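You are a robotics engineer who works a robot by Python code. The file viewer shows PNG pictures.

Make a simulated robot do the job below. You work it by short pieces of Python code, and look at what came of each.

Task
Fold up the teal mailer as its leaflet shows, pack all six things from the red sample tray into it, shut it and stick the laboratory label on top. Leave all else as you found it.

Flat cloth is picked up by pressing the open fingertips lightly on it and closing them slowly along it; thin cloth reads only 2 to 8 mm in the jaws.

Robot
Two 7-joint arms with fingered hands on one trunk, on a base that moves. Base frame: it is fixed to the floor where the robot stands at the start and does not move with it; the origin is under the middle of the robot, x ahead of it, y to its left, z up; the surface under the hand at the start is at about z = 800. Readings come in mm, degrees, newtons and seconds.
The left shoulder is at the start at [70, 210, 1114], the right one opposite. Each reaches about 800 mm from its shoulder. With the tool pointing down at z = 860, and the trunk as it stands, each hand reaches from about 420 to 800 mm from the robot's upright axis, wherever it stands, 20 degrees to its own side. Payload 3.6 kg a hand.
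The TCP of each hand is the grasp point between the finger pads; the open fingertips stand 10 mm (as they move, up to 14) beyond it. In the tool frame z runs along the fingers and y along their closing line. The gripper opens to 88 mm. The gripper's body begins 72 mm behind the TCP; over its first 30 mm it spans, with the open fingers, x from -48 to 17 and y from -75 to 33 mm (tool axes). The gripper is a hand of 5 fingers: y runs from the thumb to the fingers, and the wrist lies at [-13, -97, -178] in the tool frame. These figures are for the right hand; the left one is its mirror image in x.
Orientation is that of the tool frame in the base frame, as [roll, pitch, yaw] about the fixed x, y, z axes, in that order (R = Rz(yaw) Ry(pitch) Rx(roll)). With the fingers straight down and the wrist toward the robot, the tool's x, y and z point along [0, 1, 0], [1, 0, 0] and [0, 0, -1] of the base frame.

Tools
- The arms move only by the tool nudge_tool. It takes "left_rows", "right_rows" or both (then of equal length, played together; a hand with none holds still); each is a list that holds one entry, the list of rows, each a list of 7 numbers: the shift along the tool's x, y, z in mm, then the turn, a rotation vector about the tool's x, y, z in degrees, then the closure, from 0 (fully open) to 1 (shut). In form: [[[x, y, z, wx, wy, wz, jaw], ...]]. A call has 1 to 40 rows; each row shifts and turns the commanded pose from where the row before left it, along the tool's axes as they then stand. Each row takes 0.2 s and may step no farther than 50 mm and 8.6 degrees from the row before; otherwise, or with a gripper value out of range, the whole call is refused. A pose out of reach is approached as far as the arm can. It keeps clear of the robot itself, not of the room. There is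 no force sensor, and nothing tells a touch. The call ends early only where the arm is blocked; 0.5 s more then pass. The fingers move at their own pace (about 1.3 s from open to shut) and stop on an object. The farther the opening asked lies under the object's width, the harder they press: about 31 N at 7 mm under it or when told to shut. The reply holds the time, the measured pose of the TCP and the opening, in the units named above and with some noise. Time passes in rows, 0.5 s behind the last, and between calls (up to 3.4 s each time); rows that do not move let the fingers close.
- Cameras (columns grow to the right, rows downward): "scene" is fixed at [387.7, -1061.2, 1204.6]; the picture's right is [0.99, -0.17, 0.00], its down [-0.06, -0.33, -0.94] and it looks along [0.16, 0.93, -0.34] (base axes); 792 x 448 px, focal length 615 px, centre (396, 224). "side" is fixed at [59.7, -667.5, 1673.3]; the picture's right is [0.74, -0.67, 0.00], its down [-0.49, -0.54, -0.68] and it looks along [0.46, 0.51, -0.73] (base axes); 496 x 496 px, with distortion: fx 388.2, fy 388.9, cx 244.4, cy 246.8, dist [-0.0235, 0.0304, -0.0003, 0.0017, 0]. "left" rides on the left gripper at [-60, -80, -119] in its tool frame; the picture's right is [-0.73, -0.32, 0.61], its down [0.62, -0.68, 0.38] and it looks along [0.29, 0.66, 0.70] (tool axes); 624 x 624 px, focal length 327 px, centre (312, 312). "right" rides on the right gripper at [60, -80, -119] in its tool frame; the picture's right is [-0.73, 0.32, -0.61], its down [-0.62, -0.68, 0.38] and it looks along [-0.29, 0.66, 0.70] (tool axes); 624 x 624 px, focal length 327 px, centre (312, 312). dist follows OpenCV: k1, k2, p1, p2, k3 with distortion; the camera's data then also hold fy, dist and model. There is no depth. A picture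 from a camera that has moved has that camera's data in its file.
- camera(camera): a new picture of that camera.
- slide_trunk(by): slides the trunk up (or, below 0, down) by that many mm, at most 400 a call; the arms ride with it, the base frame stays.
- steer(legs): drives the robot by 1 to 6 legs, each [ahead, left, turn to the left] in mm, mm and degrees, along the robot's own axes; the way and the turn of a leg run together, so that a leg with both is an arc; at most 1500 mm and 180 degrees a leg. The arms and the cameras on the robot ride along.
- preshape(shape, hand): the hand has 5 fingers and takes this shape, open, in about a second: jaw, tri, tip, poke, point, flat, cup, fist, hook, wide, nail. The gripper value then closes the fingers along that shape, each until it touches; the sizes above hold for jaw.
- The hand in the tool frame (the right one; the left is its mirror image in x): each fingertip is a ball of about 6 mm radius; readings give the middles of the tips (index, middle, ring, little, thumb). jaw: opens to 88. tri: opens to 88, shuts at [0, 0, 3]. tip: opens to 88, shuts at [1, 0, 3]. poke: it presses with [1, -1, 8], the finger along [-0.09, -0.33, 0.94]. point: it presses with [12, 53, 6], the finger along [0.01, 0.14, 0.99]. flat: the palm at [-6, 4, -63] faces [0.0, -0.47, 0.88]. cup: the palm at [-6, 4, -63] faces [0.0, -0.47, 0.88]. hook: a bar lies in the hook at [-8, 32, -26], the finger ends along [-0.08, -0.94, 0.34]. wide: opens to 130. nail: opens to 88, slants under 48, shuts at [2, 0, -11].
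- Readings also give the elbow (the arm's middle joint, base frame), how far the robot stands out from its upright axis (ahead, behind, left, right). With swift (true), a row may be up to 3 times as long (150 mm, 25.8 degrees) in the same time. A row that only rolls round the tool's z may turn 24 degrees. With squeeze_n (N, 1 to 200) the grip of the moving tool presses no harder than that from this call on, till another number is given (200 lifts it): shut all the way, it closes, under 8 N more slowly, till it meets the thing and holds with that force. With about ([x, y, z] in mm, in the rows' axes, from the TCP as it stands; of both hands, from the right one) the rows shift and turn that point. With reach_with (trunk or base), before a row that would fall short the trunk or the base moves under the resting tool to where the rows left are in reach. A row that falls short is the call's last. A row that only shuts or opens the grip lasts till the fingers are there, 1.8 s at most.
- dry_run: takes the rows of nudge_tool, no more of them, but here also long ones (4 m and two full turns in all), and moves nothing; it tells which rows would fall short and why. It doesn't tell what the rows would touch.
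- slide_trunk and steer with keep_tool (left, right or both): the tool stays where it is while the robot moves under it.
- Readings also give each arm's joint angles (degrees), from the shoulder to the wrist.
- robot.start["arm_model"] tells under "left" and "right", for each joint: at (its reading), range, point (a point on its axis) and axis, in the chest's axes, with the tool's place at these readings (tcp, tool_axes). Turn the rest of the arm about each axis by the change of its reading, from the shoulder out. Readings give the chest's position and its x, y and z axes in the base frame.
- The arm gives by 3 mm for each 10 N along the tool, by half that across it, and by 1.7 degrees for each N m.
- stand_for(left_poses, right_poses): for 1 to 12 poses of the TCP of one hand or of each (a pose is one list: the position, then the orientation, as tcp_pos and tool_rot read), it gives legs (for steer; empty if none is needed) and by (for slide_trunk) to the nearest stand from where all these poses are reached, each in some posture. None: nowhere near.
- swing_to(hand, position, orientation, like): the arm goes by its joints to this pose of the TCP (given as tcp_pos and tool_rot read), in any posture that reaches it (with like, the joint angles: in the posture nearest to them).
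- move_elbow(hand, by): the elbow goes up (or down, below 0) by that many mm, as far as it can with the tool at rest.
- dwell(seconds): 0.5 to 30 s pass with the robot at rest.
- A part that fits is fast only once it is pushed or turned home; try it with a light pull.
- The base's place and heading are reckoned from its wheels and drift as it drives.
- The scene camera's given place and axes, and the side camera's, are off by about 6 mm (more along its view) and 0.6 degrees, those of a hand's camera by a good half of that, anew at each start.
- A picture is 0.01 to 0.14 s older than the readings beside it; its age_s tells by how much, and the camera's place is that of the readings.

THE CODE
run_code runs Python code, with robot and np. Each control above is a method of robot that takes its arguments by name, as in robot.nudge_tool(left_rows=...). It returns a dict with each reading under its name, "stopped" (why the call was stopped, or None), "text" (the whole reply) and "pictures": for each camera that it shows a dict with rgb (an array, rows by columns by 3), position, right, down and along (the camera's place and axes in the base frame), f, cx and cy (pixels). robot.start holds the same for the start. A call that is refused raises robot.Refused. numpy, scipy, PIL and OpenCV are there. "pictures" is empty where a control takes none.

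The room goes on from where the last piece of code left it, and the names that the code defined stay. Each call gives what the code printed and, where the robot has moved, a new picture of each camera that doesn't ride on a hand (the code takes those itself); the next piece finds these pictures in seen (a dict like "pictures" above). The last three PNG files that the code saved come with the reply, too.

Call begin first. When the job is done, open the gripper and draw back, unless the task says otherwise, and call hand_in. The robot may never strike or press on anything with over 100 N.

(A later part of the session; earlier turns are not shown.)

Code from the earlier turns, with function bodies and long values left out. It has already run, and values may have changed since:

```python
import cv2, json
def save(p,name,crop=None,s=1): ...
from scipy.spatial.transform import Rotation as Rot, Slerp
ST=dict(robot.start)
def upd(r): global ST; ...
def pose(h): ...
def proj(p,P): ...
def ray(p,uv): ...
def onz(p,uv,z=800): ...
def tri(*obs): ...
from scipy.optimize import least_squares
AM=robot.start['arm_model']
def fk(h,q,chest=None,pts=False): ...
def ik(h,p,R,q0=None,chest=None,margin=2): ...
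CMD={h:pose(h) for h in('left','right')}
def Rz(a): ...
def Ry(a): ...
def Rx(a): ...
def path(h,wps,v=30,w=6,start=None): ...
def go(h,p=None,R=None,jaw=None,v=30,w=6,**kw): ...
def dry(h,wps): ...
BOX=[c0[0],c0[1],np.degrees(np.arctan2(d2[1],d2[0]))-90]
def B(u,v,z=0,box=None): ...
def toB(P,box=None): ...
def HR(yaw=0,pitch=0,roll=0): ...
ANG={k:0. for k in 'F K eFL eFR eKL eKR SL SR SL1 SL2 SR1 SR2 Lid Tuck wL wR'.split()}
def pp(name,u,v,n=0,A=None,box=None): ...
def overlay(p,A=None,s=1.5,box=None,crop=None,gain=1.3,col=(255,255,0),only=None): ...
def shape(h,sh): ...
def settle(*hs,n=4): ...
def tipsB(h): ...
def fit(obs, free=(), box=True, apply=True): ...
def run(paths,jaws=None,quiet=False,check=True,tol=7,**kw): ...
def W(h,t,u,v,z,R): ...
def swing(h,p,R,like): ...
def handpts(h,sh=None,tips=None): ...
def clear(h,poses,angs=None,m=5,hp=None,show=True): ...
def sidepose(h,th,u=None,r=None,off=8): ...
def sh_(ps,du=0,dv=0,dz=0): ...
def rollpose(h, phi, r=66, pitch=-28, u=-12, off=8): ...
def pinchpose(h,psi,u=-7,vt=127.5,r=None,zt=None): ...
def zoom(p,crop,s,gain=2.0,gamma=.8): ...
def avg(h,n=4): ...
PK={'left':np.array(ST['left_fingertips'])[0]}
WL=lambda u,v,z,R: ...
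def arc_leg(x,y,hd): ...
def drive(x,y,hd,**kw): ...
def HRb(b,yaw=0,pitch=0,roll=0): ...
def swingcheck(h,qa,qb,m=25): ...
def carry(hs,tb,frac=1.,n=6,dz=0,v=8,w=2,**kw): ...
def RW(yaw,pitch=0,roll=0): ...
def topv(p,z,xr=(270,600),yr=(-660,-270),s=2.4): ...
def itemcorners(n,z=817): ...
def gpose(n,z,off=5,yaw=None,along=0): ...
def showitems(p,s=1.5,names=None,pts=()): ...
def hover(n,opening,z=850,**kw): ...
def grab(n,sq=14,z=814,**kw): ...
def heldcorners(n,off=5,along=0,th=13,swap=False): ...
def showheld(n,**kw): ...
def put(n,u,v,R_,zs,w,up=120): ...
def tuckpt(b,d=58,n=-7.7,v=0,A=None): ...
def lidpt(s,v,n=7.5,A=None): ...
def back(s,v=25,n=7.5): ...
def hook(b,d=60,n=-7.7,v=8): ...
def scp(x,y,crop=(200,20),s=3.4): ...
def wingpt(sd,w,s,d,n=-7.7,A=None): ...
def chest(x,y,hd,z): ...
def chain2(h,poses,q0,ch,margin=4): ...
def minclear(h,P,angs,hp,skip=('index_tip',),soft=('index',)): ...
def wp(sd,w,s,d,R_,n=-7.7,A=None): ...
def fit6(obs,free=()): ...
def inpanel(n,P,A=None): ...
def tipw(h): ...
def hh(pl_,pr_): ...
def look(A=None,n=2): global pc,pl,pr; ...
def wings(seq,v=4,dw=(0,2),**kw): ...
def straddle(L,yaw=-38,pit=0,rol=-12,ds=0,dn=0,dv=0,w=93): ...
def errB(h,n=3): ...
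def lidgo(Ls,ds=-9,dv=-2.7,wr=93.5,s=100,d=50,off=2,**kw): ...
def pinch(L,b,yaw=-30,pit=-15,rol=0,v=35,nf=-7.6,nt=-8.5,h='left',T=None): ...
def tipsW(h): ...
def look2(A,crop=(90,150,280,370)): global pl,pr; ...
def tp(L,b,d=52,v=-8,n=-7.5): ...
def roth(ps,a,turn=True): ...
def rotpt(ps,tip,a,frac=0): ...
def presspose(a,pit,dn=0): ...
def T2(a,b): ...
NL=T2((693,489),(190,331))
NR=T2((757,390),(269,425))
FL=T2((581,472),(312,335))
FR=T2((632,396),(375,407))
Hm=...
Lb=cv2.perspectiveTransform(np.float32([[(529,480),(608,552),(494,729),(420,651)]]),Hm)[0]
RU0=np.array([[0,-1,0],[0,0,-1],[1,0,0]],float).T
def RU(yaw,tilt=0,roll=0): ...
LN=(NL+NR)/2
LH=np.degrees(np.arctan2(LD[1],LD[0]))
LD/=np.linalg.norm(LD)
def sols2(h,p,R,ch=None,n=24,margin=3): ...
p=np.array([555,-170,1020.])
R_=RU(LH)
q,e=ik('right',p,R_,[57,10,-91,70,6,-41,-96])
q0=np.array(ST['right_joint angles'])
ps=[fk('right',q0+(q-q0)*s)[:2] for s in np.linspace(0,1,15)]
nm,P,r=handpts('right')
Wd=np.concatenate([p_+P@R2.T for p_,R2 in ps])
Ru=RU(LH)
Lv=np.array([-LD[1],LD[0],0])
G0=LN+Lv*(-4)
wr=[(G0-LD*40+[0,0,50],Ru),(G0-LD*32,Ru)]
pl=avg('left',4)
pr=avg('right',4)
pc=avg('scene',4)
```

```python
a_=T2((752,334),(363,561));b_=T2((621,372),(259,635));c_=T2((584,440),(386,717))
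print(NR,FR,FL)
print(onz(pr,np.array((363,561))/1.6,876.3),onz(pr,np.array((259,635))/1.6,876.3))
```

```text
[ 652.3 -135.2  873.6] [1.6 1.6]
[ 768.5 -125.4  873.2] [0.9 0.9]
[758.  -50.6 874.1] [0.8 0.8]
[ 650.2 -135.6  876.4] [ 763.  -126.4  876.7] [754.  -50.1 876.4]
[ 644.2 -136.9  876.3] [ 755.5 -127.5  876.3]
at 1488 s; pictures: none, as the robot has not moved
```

```python
T_=tipsW('right')
off=np.mean([np.array((437.5,196.2))-proj(pc,T_[4]),np.array((437.7,223.5))-proj(pc,T_[0])],0);print(np.array((437.5,196.2))-proj(pc,T_[4]),np.array((437.7,223.5))-proj(pc,T_[0]))
def ony(p,uv,y):
    d=ray(p,uv);return p['position']+d*(y-p['position'][1])/d[1]
print(ony(pc,np.array((445.2,201.5))-off,-60.3),ony(pc,np.array((459.2,215.2))-off,-135.8))
# same with the left camera, using the right fingertips as reference
print(np.array((759,331))/1.6-proj(pl,T_[4]),np.array((801,381))/1.6-proj(pl,T_[0]))
print(np.array((451,676))/1.6-proj(pr,T_[4]),np.array((507,534))/1.6-proj(pr,T_[0]))
X,r=tri((pr,np.array((363,561))/1.6),(pc,np.array((459.2,215.2))-off));print(X,r)
```

```text
[ 0.7 -0.5] [-0.5 -0.9]
[642.7 -60.3 874.4] [ 647.3 -135.8  874.2]
[-6.5  2.8] [-2.3  0.9]
[-6.9 -0.5] [ 2.6 -0.7]
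[ 647.3 -136.   874.4] [0.14679624190716548, 0.14679624190732557]
at 1488 s; pictures: none, as the robot has not moved
```

```python
LN=np.array([645.3,-98.,874.2]);G0=LN+Lv*(-3)
go('right',G0+LD*9,Ru,v=6)
go('right',jaw=.85);upd(robot.dwell(seconds=1))
print(pose('right')[0],ST['right_fingertips'],ST['right_finger_gap'])
pr=avg('right',3);pc=avg('scene',4)
save(pr,'b.png',s=1.6);save(zoom(pc,(400,160,520,250),8,gain=1.3),'c.png')
```

```text
right B [282.4 -77.8  74.4] err [-0.6 -0.7  0.2] [-0.   0.1 -0. ] gap 35.8 q [ 56.   5. -91.  51.   5. -43. -95.]
right B [282.2 -78.   74.4] err [-0.7 -1.   0.2] [-0. -0. -0.] gap 11.2 q [ 56.   5. -91.  51.   5. -43. -95.]
[ 653.8 -101.1  874.4] [[4.5, 12.3, 4.7], [-10.0, 13.2, 3.1], [-23.0, 12.8, 0.3], [-35.8, 14.7, -10.0], [0.2, -13.1, 2.3]] 10.7
at 1495 s; pictures: scene, side, b.png, c.png
```

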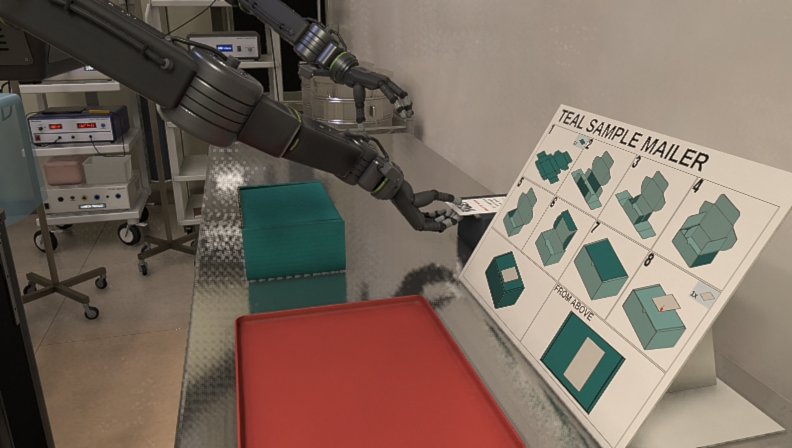

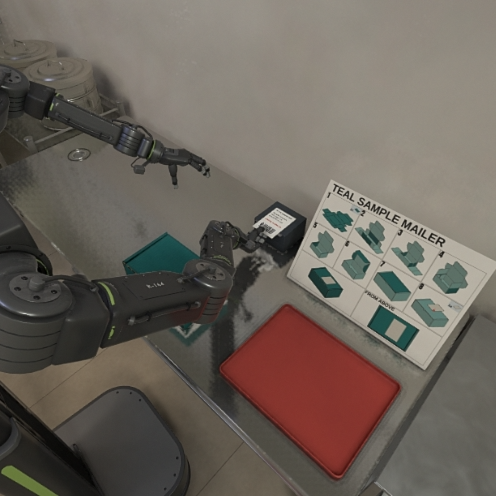

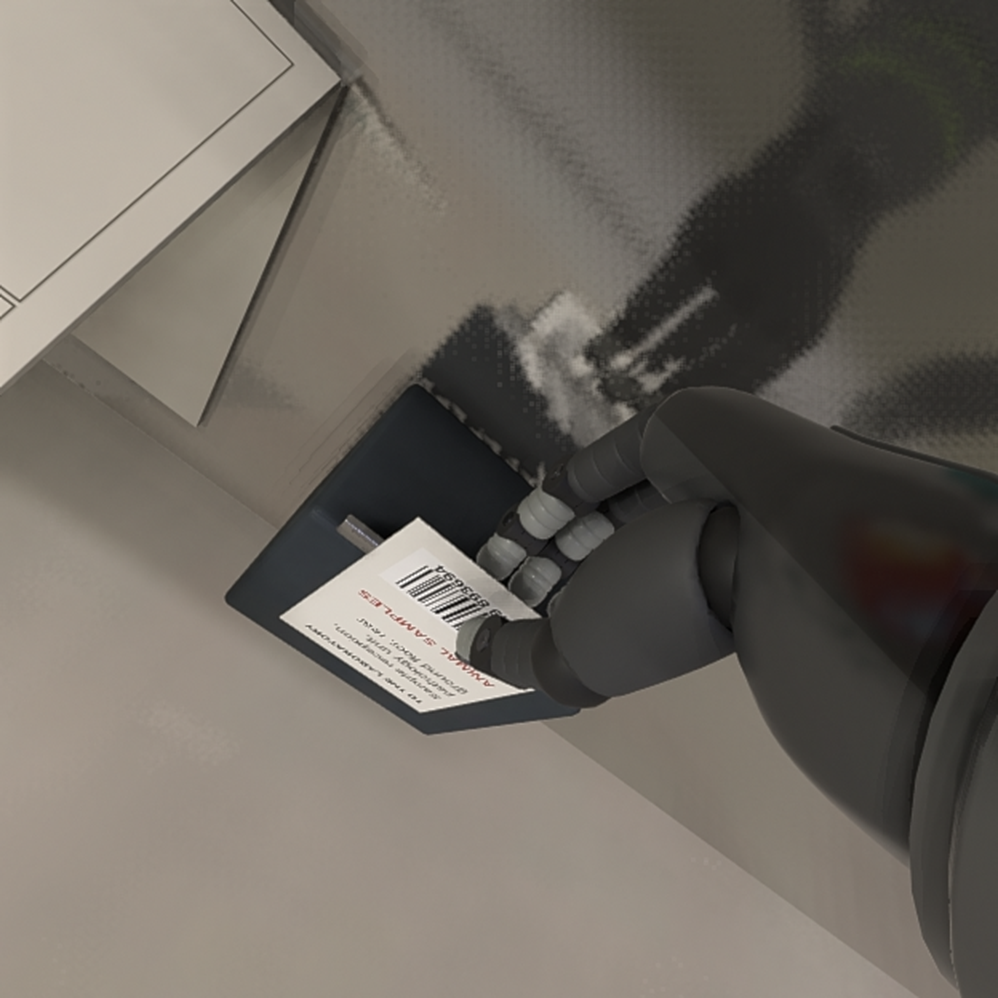

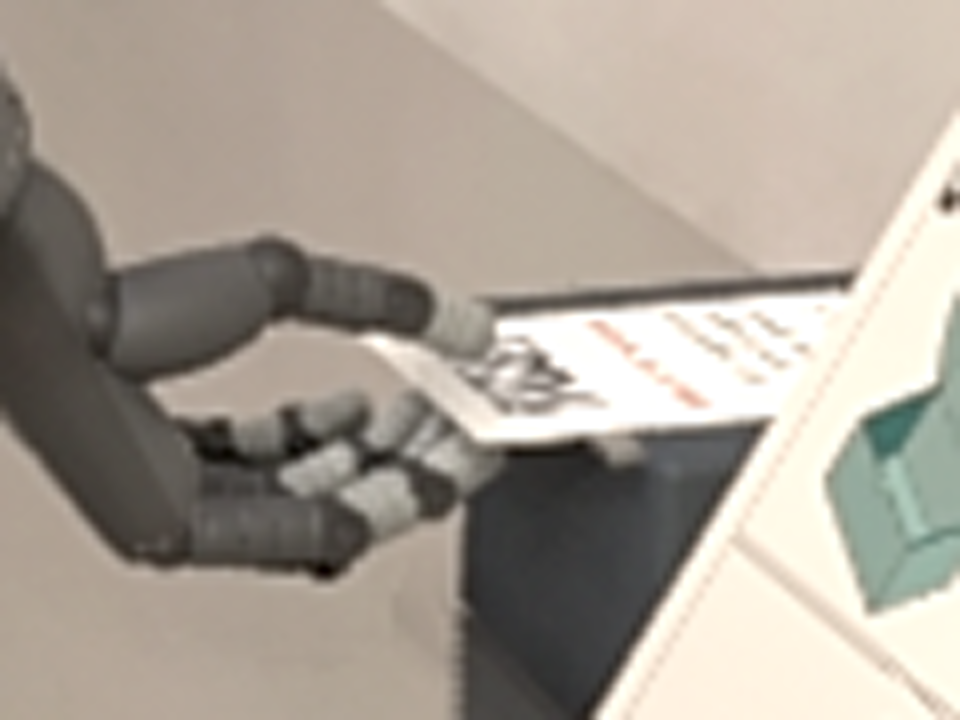

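```python
go('right',G0+LD*10.5,Ru,v=3,quiet=True)
go('right',jaw=1,squeeze_n=10);upd(robot.dwell(seconds=2))
print(pose('right')[0],ST['right_fingertips'],ST['right_finger_gap'])
pr=avg('right',3);pc=avg('scene',4)
save(pr,'b.png',s=1.6);save(zoom(pc,(400,160,520,250),8,gain=1.3),'c.png')
```

```text
right B [284.  -77.4  74.9] err [-0.5 -0.3  0.7] [-0.1  0.1 -0.2] gap 0.5 q [ 56.   4. -91.  50.   5. -42. -96.]
[ 655.5 -100.3  874.4] [[5.6, 2.5, 2.4], [-9.6, 3.3, 3.1], [-22.2, 2.2, 1.2], [-36.1, 2.6, -9.6], [-0.6, -6.3, 2.0]] 0.5
at 1501 s; pictures: scene, side, b.png, c.png
```

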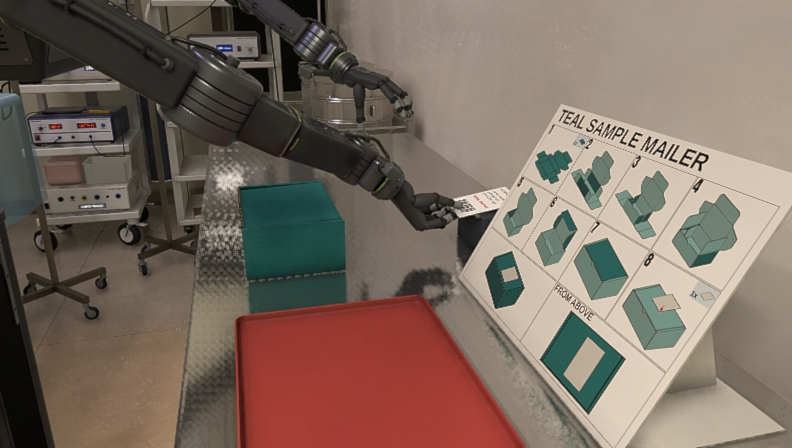

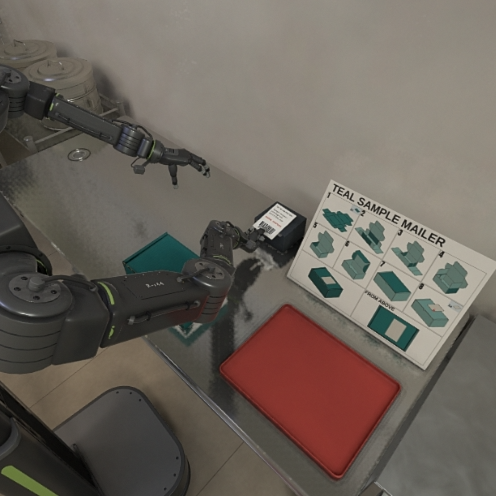

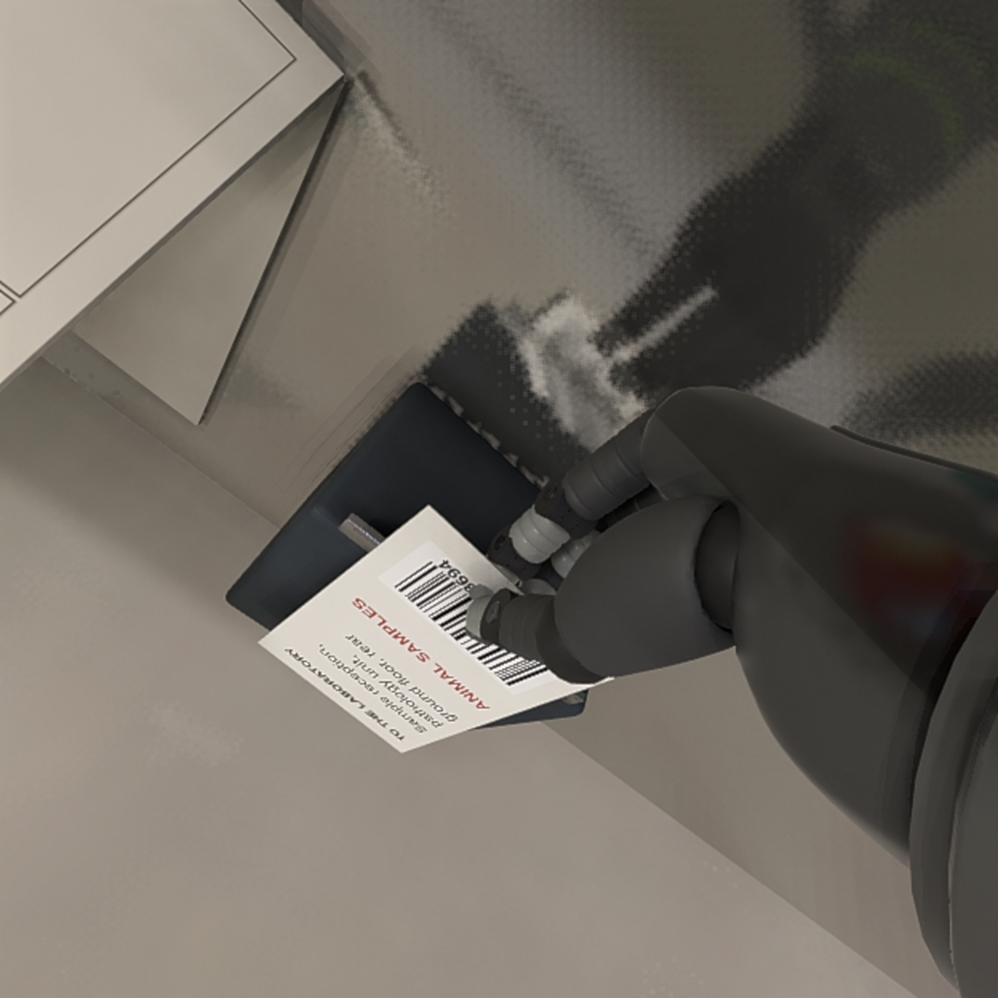

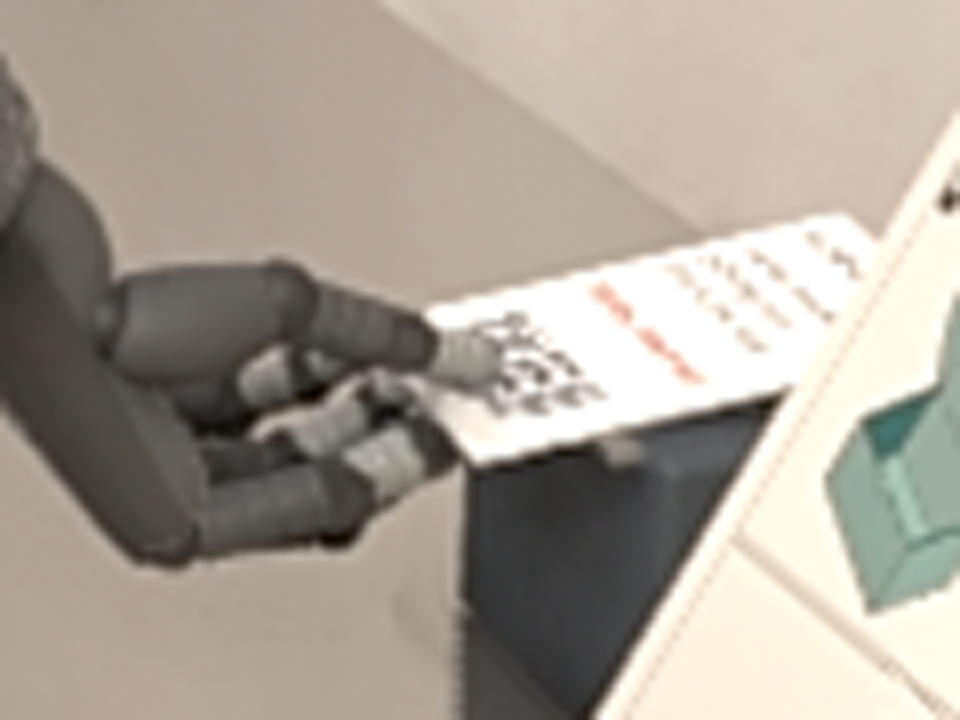

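```python
run({'right':path('right',[(CMD['right'][0]+[-4,0,12],Ru)],3)})
run({'right':path('right',[(CMD['right'][0]+[-60,15,70],Ru)],10)})
upd(robot.dwell(seconds=1));print(ST['right_fingertips'],ST['right_finger_gap'])
pl=avg('left',4);pr=avg('right',4);pc=avg('scene',4)
save(pl,'a.png',s=1.6);save(pr,'b.png',s=1.6);save(zoom(pc,(360,120,520,240),6,gain=1.3),'c.png')
```

```text
right B [279.8 -77.8  85.3] err [-0.6 -1.  -0.9] [-0.   0.1 -0.1] gap 0.5 q [ 57.   6. -90.  55.   6. -45. -96.]
right B [221.7 -56.2 155.9] err [-0.3  0.9 -0.3] [-0.   0.2 -0.1] gap 0.5 q [ 60.  15. -89.  84.   8. -66. -96.]
[[5.8, 3.8, 3.2], [-10.0, 2.6, 2.0], [-23.2, 0.9, -0.4], [-36.0, 0.7, -9.5], [0.1, -4.4, 1.8]] 0.5
at 1508 s; pictures: scene, side, a.png, b.png, c.png
```

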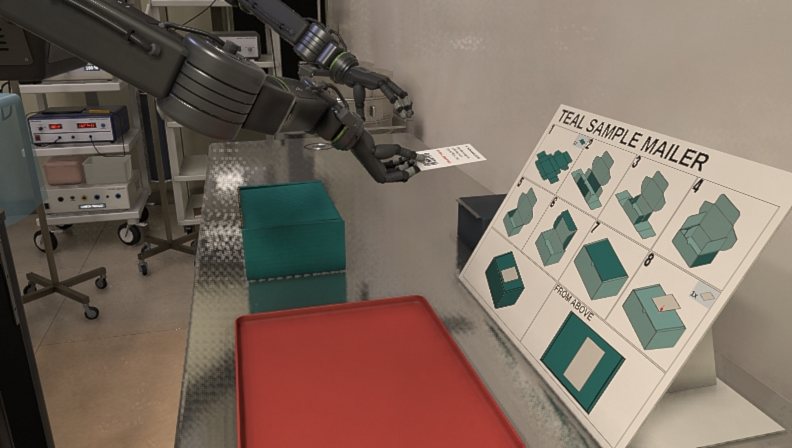

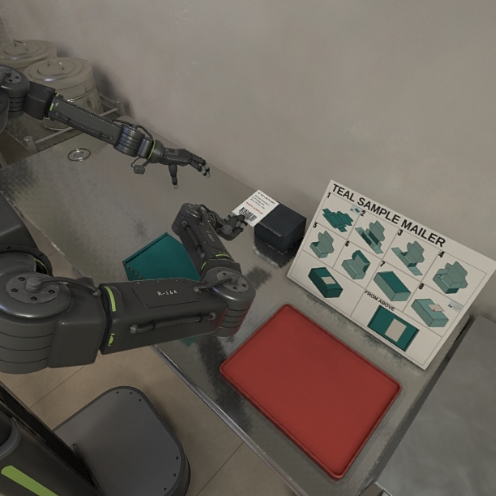

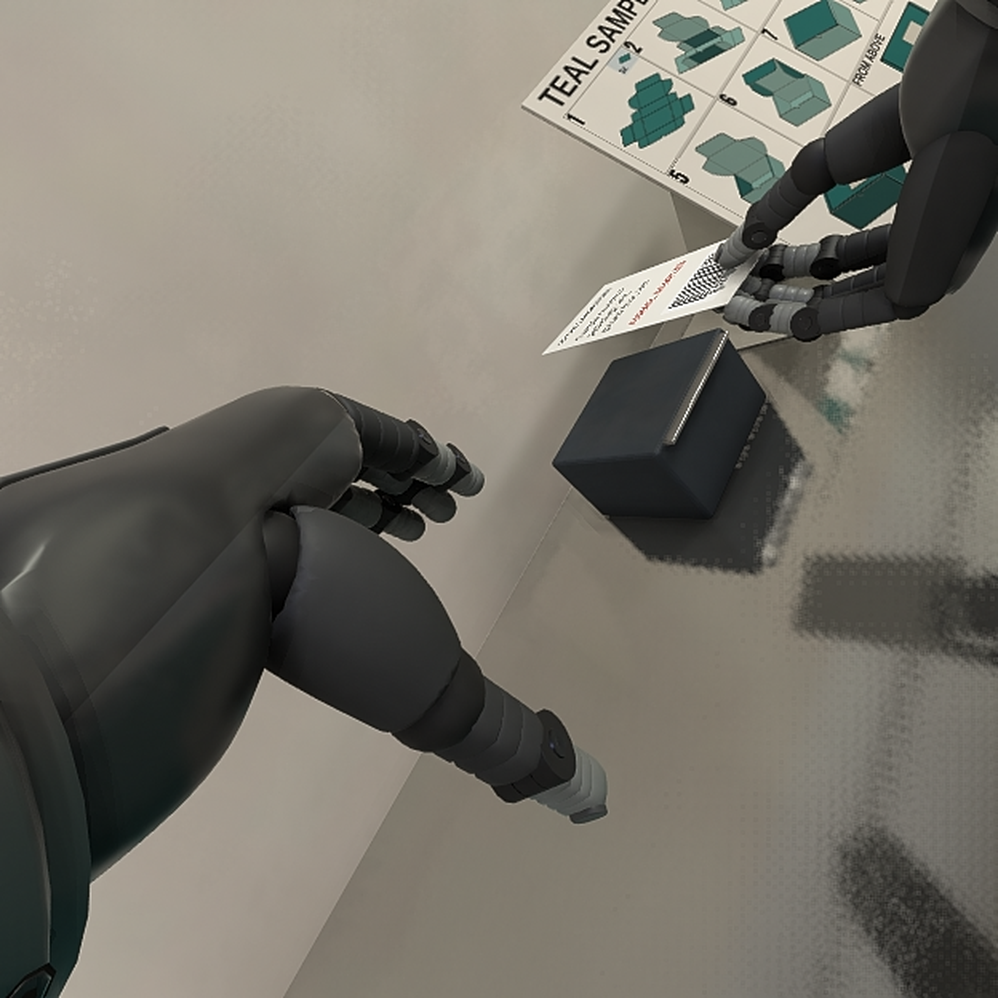

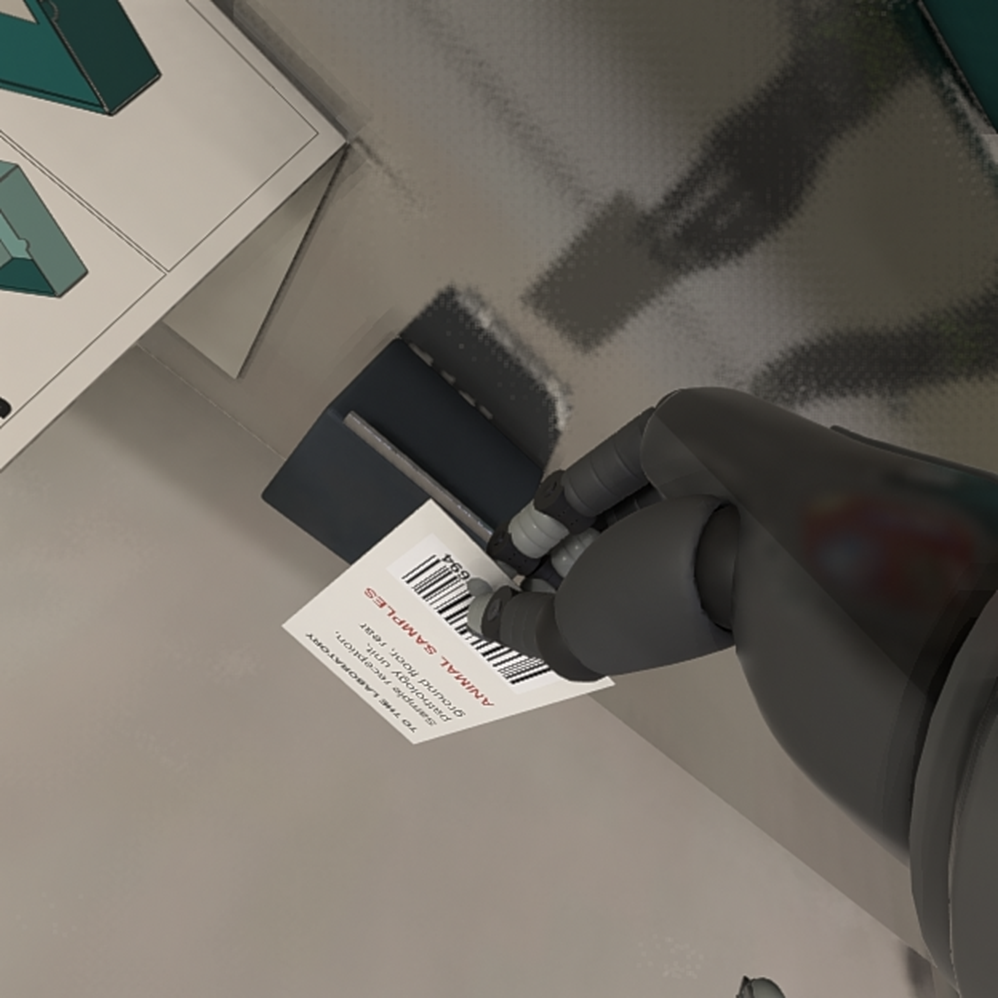

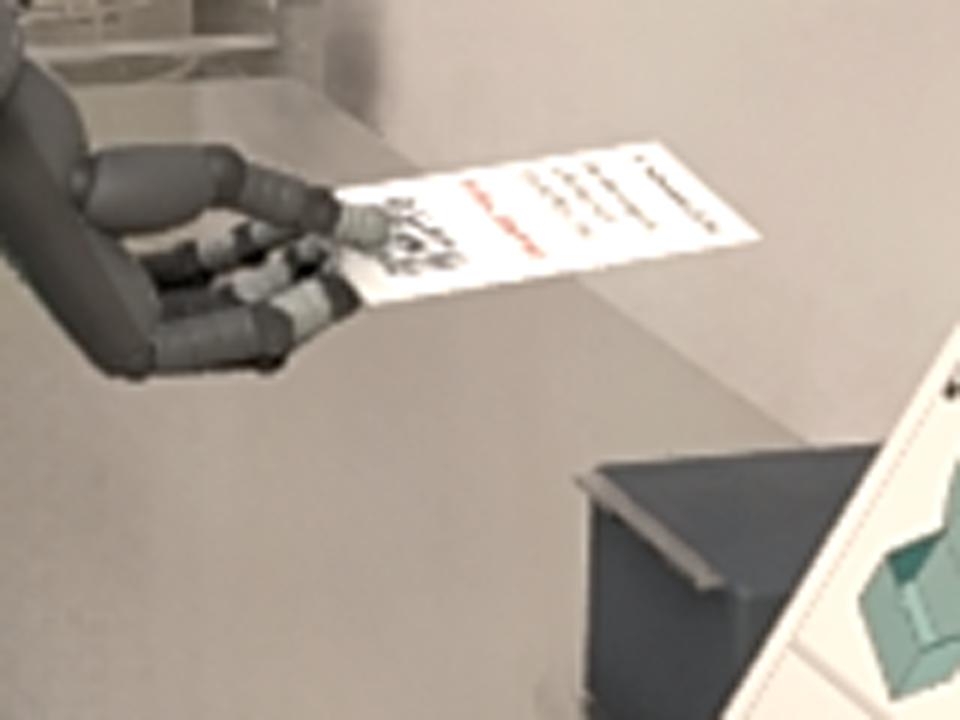

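```python
LC={'NL':(0,38,0),'NR':(0,-38,0),'FL':(112,38,0),'FR':(112,-38,0)}
def fitlabel(obs,x0):
    f=lambda z:np.concatenate([(proj(p_,z[:3]+Rot.from_euler('ZYX',z[3:],degrees=True).as_matrix()@np.array(LC[k]))-np.array(uv))*w for p_,k,uv,w in obs])
    s=least_squares(f,x0);print(s.x.round(1),s.fun.round(1));return s.x[:3],Rot.from_euler('ZYX',s.x[3:],degrees=True).as_matrix()
sc=lambda x,y:np.array([360+x/6,120+y/6])-off
obs=[(pr,'NR',np.array((431,499))/1.6,1),(pr,'FR',np.array((282,626))/1.6,1),(pr,'FL',np.array((414,744))/1.6,1),(pr,'NL',np.array((614,683))/1.6,1),
(pl,'FL',np.array((542,354))/1.6,.5),(pl,'FR',np.array((601,285))/1.6,.5),(pc,'FL',sc(660,142),2),(pc,'FR',sc(763,237),2),(pc,'NR',sc(372,306),2)]
lp,lR=fitlabel(obs,[580,-85,955,5,-5,8])
p,R_=pr['tool'];LT=(R_.T@(lp-p),R_.T@lR);print(LT[0].round(1),LT[1].round(2))
def labelpose(tilt,ufar=55,v=-21,dz=0,zl=84.3,yaw=0):
    # far edge centre on the lid
    Rl=Rz(BOX[2]+yaw)@Ry(tilt)
    n=B(ufar,v,zl+dz)-Rl@np.array([112,0,0.])
    Rh_=Rl@LT[1].T
    return n-Rh_@LT[0],Rh_
ANG['Lid']=91.5
for tilt in (10,14,18,22,26):
    P=labelpose(tilt,zl=85.5);print(tilt,toB(P[0]).round(0),end=' ');clear('right',[P],m=10)
```

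```text
[584.  -81.4 952.2   5.5  -6.    8.4] [ 0.3  1.1 -0.7  0.6 -0.1  0.7 -0.9 -0.2  1.1  0.4  2.5 -0.  -1.1  0.4 -0.8  0.8  0.7  0.9]
[-3.4  3.6 -7.6] [[-0.  -1.   0.1]
 [-0.1 -0.1 -1. ]
 [ 1.  -0.  -0.1]]
10 [-47. -24. 107.] right 1 poses; middle/F:-2.9@0, index/F:-1.6@0, ring/F:-1.5@0, ring/Lid:-0.9@0, ring/Tuck:-0.9@0, middle/Lid:-0.4@0, middle/Tuck:-0.4@0, index/Lid:0.5@0, index/Tuck:0.5@0, little/F:1.9@0, little/Lid:4.0@0, little/Tuck:4.0@0
14 [-45. -24. 114.] right 1 poses; ring/F:6.0@0, middle/F:6.1@0, ring/Lid:6.9@0, ring/Tuck:6.9@0, index/F:7.2@0, middle/Lid:7.9@0, middle/Tuck:7.9@0, index/Lid:9.0@0, index/Tuck:9.0@0
18 [-43. -24. 121.] right 1 poses; 
22 [-40. -24. 128.] right 1 poses; 
26 [-37. -24. 134.] right 1 poses;
at 1508 s; pictures: none, as the robot has not moved
```

```python
P=labelpose(14,zl=85.5)
for x,y in ((-200,-60),(-250,-60),(-250,0),(-300,0),(-280,40)):
    ch=chest(x,y,0,1272)
    print(x,y,chain2('right',[P,sh_(P,-40,0,0)],ST['right_joint angles'],ch))
    Rk=HR(-50,-15,0)
    print('    ',chain2('left',[W('left',PK['left'],48,-21,93,Rk)],ST['left_joint angles'],ch))
```

```text
-200 -60 [(array([  72.,   15., -109.,   98.,   34.,  -77.,  -88.]), np.float64(0.0), 4, array([-229., -259.,  373.])), (array([  80.,   12., -120.,  106.,   37.,  -77.,  -75.]), np.float64(0.0), 4, array([-217., -248.,  404.]))]
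     [(array([  80.,   19., -120.,   71.,   30.,   -8.,   67.]), np.float64(0.0), 27, array([-181.,  288.,  407.]))]
-250 -60 [(array([  62.,   15.,  -92.,   87.,   28.,  -77., -106.]), np.float64(0.0), 4, array([-298., -252.,  328.])), (array([  70.,   16., -106.,   96.,   33.,  -77.,  -92.]), np.float64(0.0), 4, array([-283., -259.,  364.]))]
     [(array([ 65.,  15., -90.,  51.,  89., -19., -18.]), np.float64(0.0), 38, array([-247.,  266.,  346.]))]
-250 0 [(array([  61.,   25.,  -91.,   94.,   28.,  -75., -108.]), np.float64(0.0), 6, array([-312., -244.,  330.])), (array([  65.,   28., -100.,  103.,   28.,  -77.,  -99.]), np.float64(0.0), 4, array([-310., -257.,  348.]))]
     [(array([ 66.,   4., -91.,  43.,  87., -19., -13.]), np.float64(0.0), 27, array([-243.,  271.,  347.]))]
-300 0 [(array([  62.,   21.,  -88.,   82.,   31.,  -69., -115.]), np.float64(0.0), 12, array([-350., -219.,  334.])), (array([  60.,   25.,  -89.,   92.,   28.,  -74., -110.]), np.float64(0.0), 7, array([-362., -239.,  329.]))]
     [(array([ 66., -10., -87.,  11., 123., -23., -56.]), np.float64(18.7), 9, array([-307.,  199.,  356.]))]
-280 40 [(array([  62.,   29.,  -90.,   91.,   31.,  -69., -114.]), np.float64(0.0), 12, array([-344., -222.,  341.])), (array([  60.,   33.,  -91.,  100.,   27.,  -73., -109.]), np.float64(0.0), 8, array([-358., -239.,  337.]))]
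     [(array([ 65., -14., -80.,  11., 108., -22., -48.]), np.float64(13.9), 9, array([-292.,  218.,  355.]))]
at 1508 s; pictures: none, as the robot has not moved
```

```python
for x,y,z in ((-220,-60,1272),(-220,-60,1370),(-180,-60,1390)):
    ch=chest(x,y,0,z)
    print(x,y,z,sols2('right',*P,ch,n=12)[:1],sols2('right',*sh_(P,-40,0,0),ch,n=12)[:1])
    print('    ',chain2('right',[P],ST['right_joint angles'],ch),chain2('left',[W('left',PK['left'],48,-21,93,Rk)],ST['left_joint angles'],ch))
```

```text
-220 -60 1272 [(14, array([  83.,    9., -122.,   94.,   43.,  -67.,  -81.]), array([-230., -232.,  423.]))] [(10, array([  84.,   10., -124.,  102.,   40.,  -71.,  -75.]), array([-231., -236.,  425.]))]
     [(array([  68.,   15., -103.,   94.,   32.,  -77.,  -95.]), np.float64(0.0), 4, array([-256., -259.,  356.]))] [(array([  82.,   15., -126.,   64.,   33.,   -3.,   69.]), np.float64(0.0), 21, array([-197.,  268.,  413.]))]
-220 -60 1370 [(18, array([  65.,    8., -117.,   77.,   30.,  -63.,  -87.]), array([-259., -219.,  429.]))] [(11, array([  60.,   12., -112.,   86.,   23.,  -70.,  -86.]), array([-274., -240.,  409.]))]
     [(array([  50.,   12.,  -95.,   77.,   17.,  -69., -102.]), np.float64(0.0), 12, array([-299., -235.,  374.]))] [(array([  65.,    5., -124.,   36.,   29.,    9.,   68.]), np.float64(0.0), 23, array([-225.,  215.,  427.]))]
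-180 -60 1390 [(15, array([  61.,    9., -117.,   81.,   24.,  -66.,  -82.]), array([-231., -227.,  429.]))] [(9, array([  59.,   11., -117.,   89.,   20.,  -72.,  -79.]), array([-240., -238.,  420.]))]
     [(array([ 47.,  13., -97.,  81.,  13., -71., -97.]), np.float64(0.0), 10, array([-274., -244.,  380.]))] [(array([  59.,   13., -108.,   50.,   21.,   -0.,   58.]), np.float64(0.0), 36, array([-198.,  254.,  425.]))]
at 1508 s; pictures: none, as the robot has not moved
```

```python
upd(robot.slide_trunk(by=95));settle('left','right',n=1)
drive(-220,-60,0)
print(ST['chest position'],pose('right')[0],pose('left')[0],ST['right_fingertips'])
P=labelpose(14,zl=85.5,dz=45)
wr=[P];wl=[W('left',PK['left'],48,90,170,Rk)]
print(dry('right',wr+[labelpose(14,zl=85.5),sh_(labelpose(14,zl=85.5),-40,0,0)])['text'][:50],dry('left',wl+[W('left',PK['left'],48,-21,90,Rk)])['text'][:50])
```

```text
[-186.   30.   -0.] None  [-223.5, -63.6, -0.2]
[-221.1, -58.7, 1363.9] [ 403.2  -56.6 1051. ] [ 372.4  137.6 1083.8] [[4.1, 4.5, 2.5], [-9.2, 2.5, 2.1], [-23.2, 0.9, -0.4], [-36.0, 0.7, -9.5], [0.1, -4.4, 1.8]]
every row is in reach
right fingertips at the last pose, as now bent (base frame): [[286.0, -82.0, 909.0], [285.0, -69.0, 909.0], [281.0, -55.0, 909.0], [271.0, -43.0, 911.0], [288.0, -76.0, 918.0]]
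every row is in reach
left fingertips at the last pose, as now bent (base frame): [[446.0, -97.0, 904.0], [458.0, -87.0, 903.0], [467.0, -78.0, 905.0], [471.0, -64.0, 921.0], [383.0, -25.0, 879.0]]
every row is in reach
right fingertips at the last every row is in reach
left fingertips at the last
at 1515 s; pictures: scene, side
```

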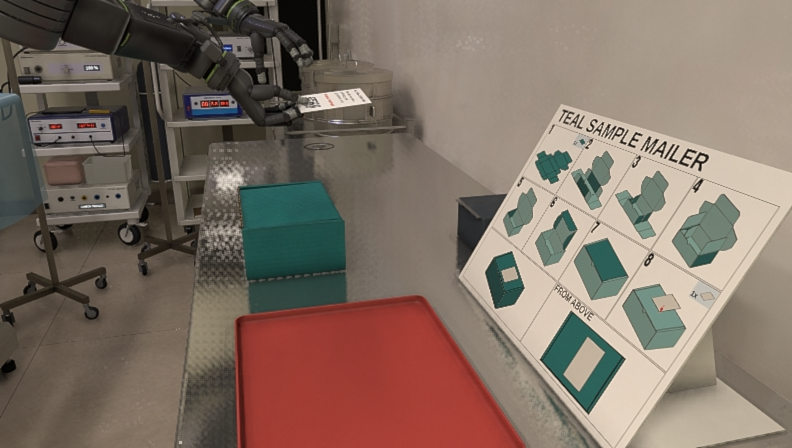

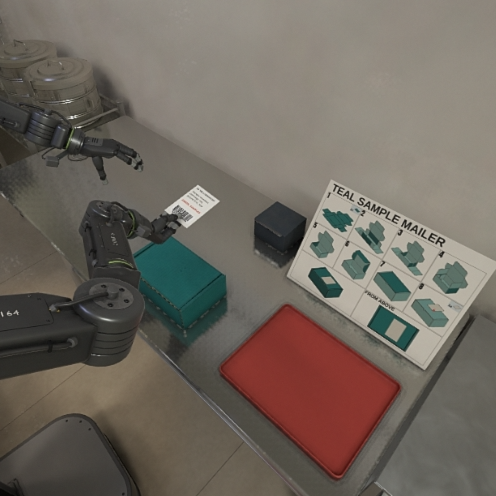

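```python
run({'right':path('right',wr,12,3)})
shape('left','poke')
wl=[W('left',PK['left'],40,150,185,HR(-50,-15,-10))]
print(min(hh(p_,pose('right')) for p_ in path('left',wl)))
run({'left':path('left',wl,20,5)})
settle('left')
print(ST['right_fingertips'],ST['left_fingertips'][0])
pl=avg('left',4);pr=avg('right',4);pc=avg('scene',4)
only=['Lid','SL','SR','F','base','SL1','SR1']
save(overlay(pl,s=1.6,only=only),'a.png');save(overlay(pr,s=1.6,only=only),'b.png');save(overlay(pc,s=6,crop=(200,130,360,290),gain=1.1,only=only),'c.png')
```

```text
right B [-45.  -24.  159.3] err [0.3 0.1 0.4] [-0.1 -0.   0.1] gap 0.5 q [  56.   15.  -94.   86.   22.  -75. -103.]
(150, 'cam', 'wrist')
left B [ 41.4 152.  186.2] err [ 0.8 -1.3 -0.9] [-0.   0.  -0.3] gap 0.3 q [  86.   32. -136.   62.   27.   26.   77.]
[[5.5, 4.1, 3.1], [-9.2, 2.5, 2.1], [-22.2, 3.0, -0.4], [-34.9, -1.2, -10.4], [0.1, -4.4, 1.8]] [-2.6, 0.0, 2.2]
at 1525 s; pictures: scene, side, a.png, b.png, c.png
```

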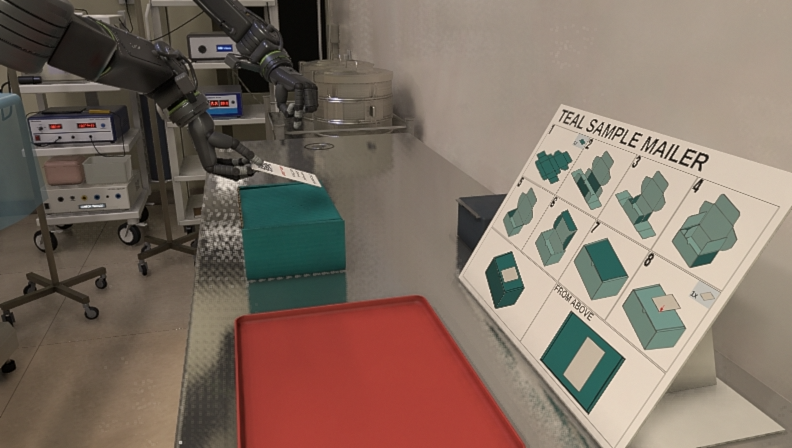

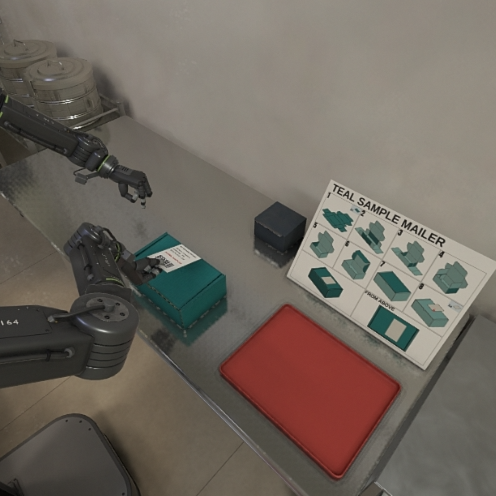

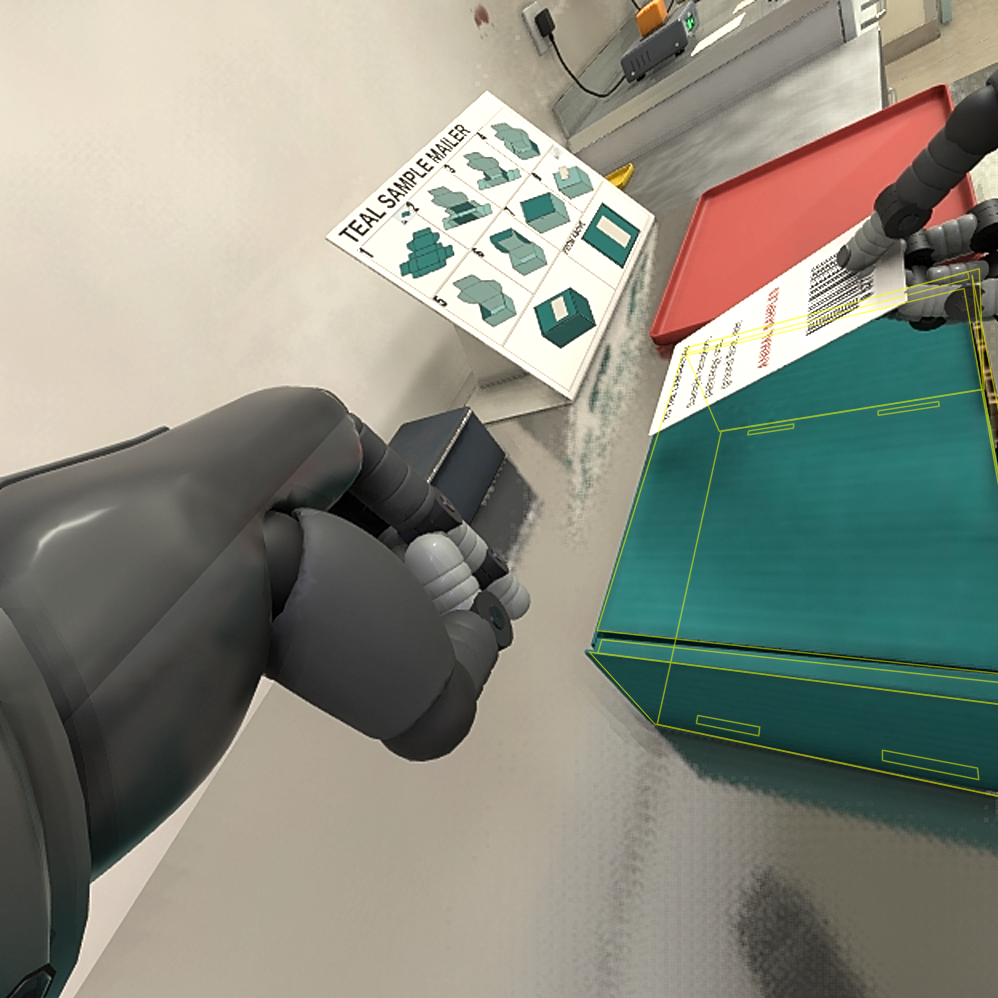

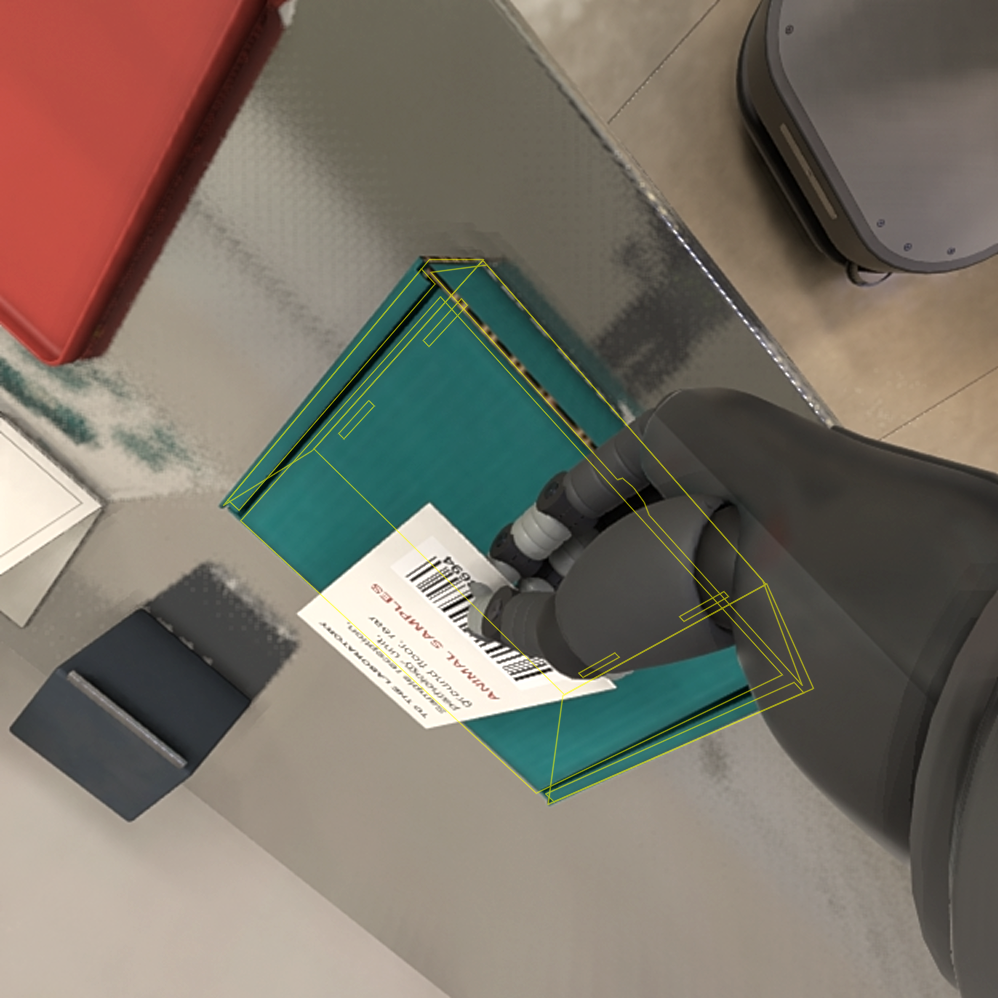

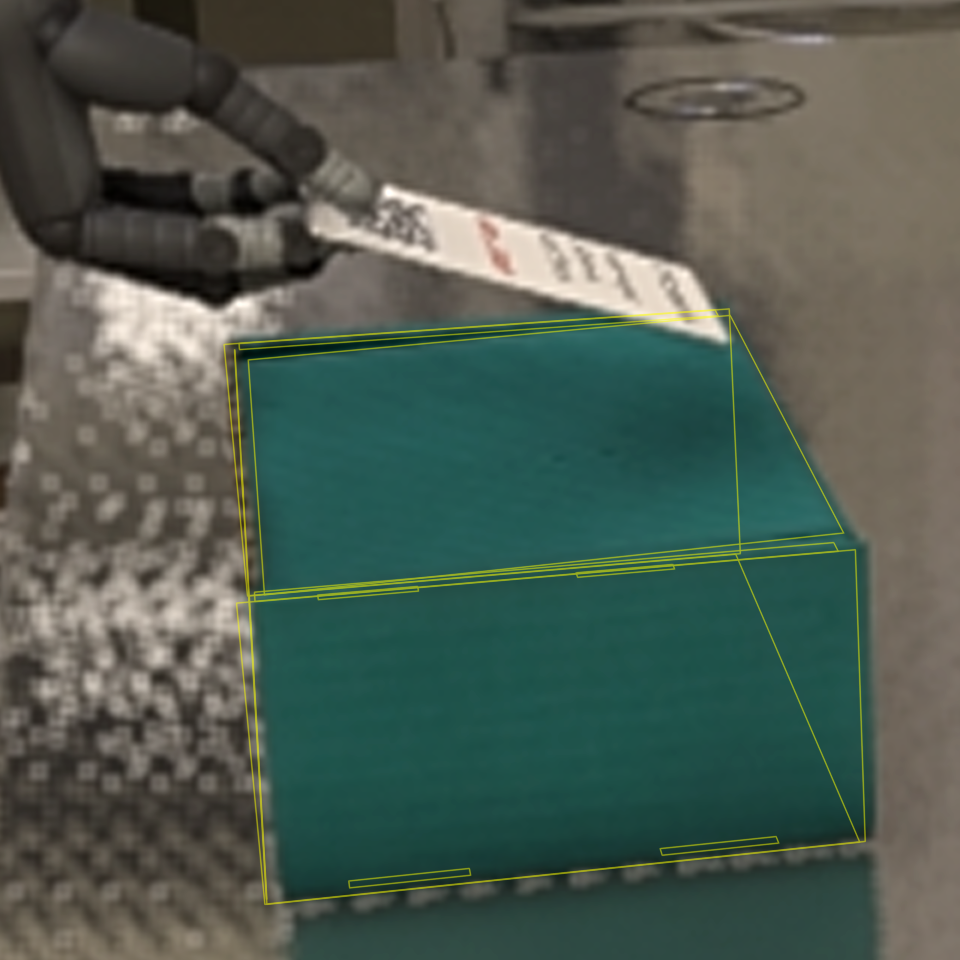

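```python
obs=[(pr,'SR',(-77.5,-203),(420,258),1.6),(pr,'SR',(78.5,-203),(219,505),1.6),(pr,'SL',(78.5,203),(549,805),1.6),(pr,'base',(-77,-118.5),(483,259),1.6),
(pl,'SL',(78.5,203),(586,652),1.6),(pl,'base',(77,118.5),(657,725),1.6)]
fit(obs)
off=np.array([200+866/6,130+543/6])-proj(pc,pp('SR',78.5,-203));print(off)
sc=lambda x,y:np.array([200+x/6,130+y/6])-off
obs=[(pr,'NR',np.array((430,503))/1.6,1),(pr,'FR',np.array((298,612))/1.6,1),(pr,'FL',np.array((428,728))/1.6,1),(pr,'NL',np.array((616,687))/1.6,1),
(pl,'FL',np.array((650,435))/1.6,.5),(pl,'FR',np.array((676,347))/1.6,.5),(pl,'NL',np.array((906,302))/1.6,.5),(pc,'FL',sc(694,267),1),(pc,'FR',sc(731,343),1),(pc,'NR',sc(313,236),1)]
lp,lR=fitlabel(obs,[315,-70,955,5,15,0])
p,R_=pr['tool'];LT=(R_.T@(lp-p),R_.T@lR);print(LT[0].round(1),LT[1].round(2))
print({k:toB(lp+lR@np.array(c)).round(1).tolist() for k,c in LC.items()})
for tilt in (12,14,16,18):
    P=labelpose(tilt,zl=85.5);print(tilt,toB(P[0]).round(0),end=' ');clear('right',[P],m=10)
```

```text
box [366.6 -46.6   4.9] {} res [ 2.1  0.3  0.2  1.6 -0.8  1.2 -2.   0.4  1.7 -1.7  0.7 -0.7]
[1.2 0. ]
[315.9 -71.4 960.3   5.2  19.1   0.4] [-0.   0.6  0.   0.7 -0.9  0.8 -1.4  0.5  1.5  0.2  2.1 -0.4  2.8  0.9 -0.4  1.1 -0.2  0.7  0.5  1. ]
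[-3.5  0.7 -7.7] [[-0.  -1.   0.1]
 [-0.  -0.1 -1. ]
 [ 1.  -0.  -0. ]]
{'NL': [-52.7, 17.6, 160.6], 'NR': [-52.5, -58.4, 160.1], 'FL': [53.1, 18.1, 124.0], 'FR': [53.4, -57.8, 123.5]}
12 [-47. -25. 108.] right 1 poses; ring/F:-3.7@0, middle/F:-2.7@0, ring/Lid:-2.6@0, ring/Tuck:-2.6@0, index/F:-1.7@0, middle/Lid:-0.7@0, middle/Tuck:-0.7@0, index/Lid:0.1@0, index/Tuck:0.1@0, little/F:2.3@0, little/Lid:4.9@0, little/Tuck:4.9@0
14 [-46. -25. 112.] right 1 poses; ring/F:-0.3@0, ring/Lid:1.0@0, ring/Tuck:1.0@0, middle/F:1.6@0, index/F:2.3@0, middle/Lid:3.5@0, middle/Tuck:3.5@0, index/Lid:4.3@0, index/Tuck:4.3@0, little/F:6.3@0, little/Lid:9.2@0, little/Tuck:9.2@0
16 [-45. -25. 115.] right 1 poses; ring/F:3.9@0, ring/Lid:5.1@0, ring/Tuck:5.1@0, middle/F:5.5@0, index/F:6.4@0, middle/Lid:7.8@0, middle/Tuck:7.8@0, index/Lid:8.7@0, index/Tuck:8.7@0
18 [-44. -25. 119.] right 1 poses; ring/F:7.8@0, ring/Lid:9.4@0, ring/Tuck:9.4@0, middle/F:9.8@0
at 1525 s; pictures: none, as the robot has not moved
```

```python
P=labelpose(17,zl=85.5,ufar=55.5)
run({'right':path('right',[sh_(P,0,0,12)],6,2)})
run({'right':path('right',[P],2,2)})
Rk=HR(-50,-15,-5)
wl=[W('left',PK['left'],49,40,150,Rk),W('left',PK['left'],48,-21,108,Rk)]
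print(min(hh(p_,pose('right')) for p_ in path('left',wl,10)))
pl=avg('left',3)
run({'left':path('left',wl,15,5)})
upd(robot.dwell(seconds=.5));print(tipsB('left')[0])
pl2=avg('left',3);pr=avg('right',3);pc=avg('scene',4)
def tgt(p,s=1.6,gain=1.3):
    im=overlay(p,s=s,gain=gain,only=['F'])
    Q=np.array([B(u,v,86-(77-u)*.026) for u,v in ((55,17),(55,-59),(-57,-59),(-57,17))])
    for a,b in zip(Q,np.roll(Q,1,0)):
        x,y=(proj(p,np.array([a,b]))*s*16-8).astype(int);cv2.line(im,tuple(map(int,x)),tuple(map(int,y)),(255,60,60),1,cv2.LINE_AA,4)
    return im
save(tgt(pl2),'a.png');save(tgt(pr),'b.png');save(zoom(pc,(200,130,360,290),6,gain=1.2),'c.png')
```

```text
right B [-42.7 -25.7 129.6] err [ 1.4 -0.9  0.5] [0.2 0.2 0.3] gap 0.5 q [  53.   13.  -96.   81.   18.  -71. -101.]
right B [-44.3 -26.2 116.8] err [-0.1 -1.6 -0.3] [0.2 0.2 0.3] gap 0.5 q [  52.   13.  -96.   79.   17.  -69. -101.]
(19, 'cam', 'flange')
left B [ 48.8 -14.4 111.2] err [0.  3.4 0.9] [ 0.3 -0.2  0.1] gap 0.3 q [  70.    6. -127.   39.   23.   13.   80.]
[ 47.2 -16.3 109.4]
at 1532 s; pictures: scene, side, a.png, b.png, c.png
```

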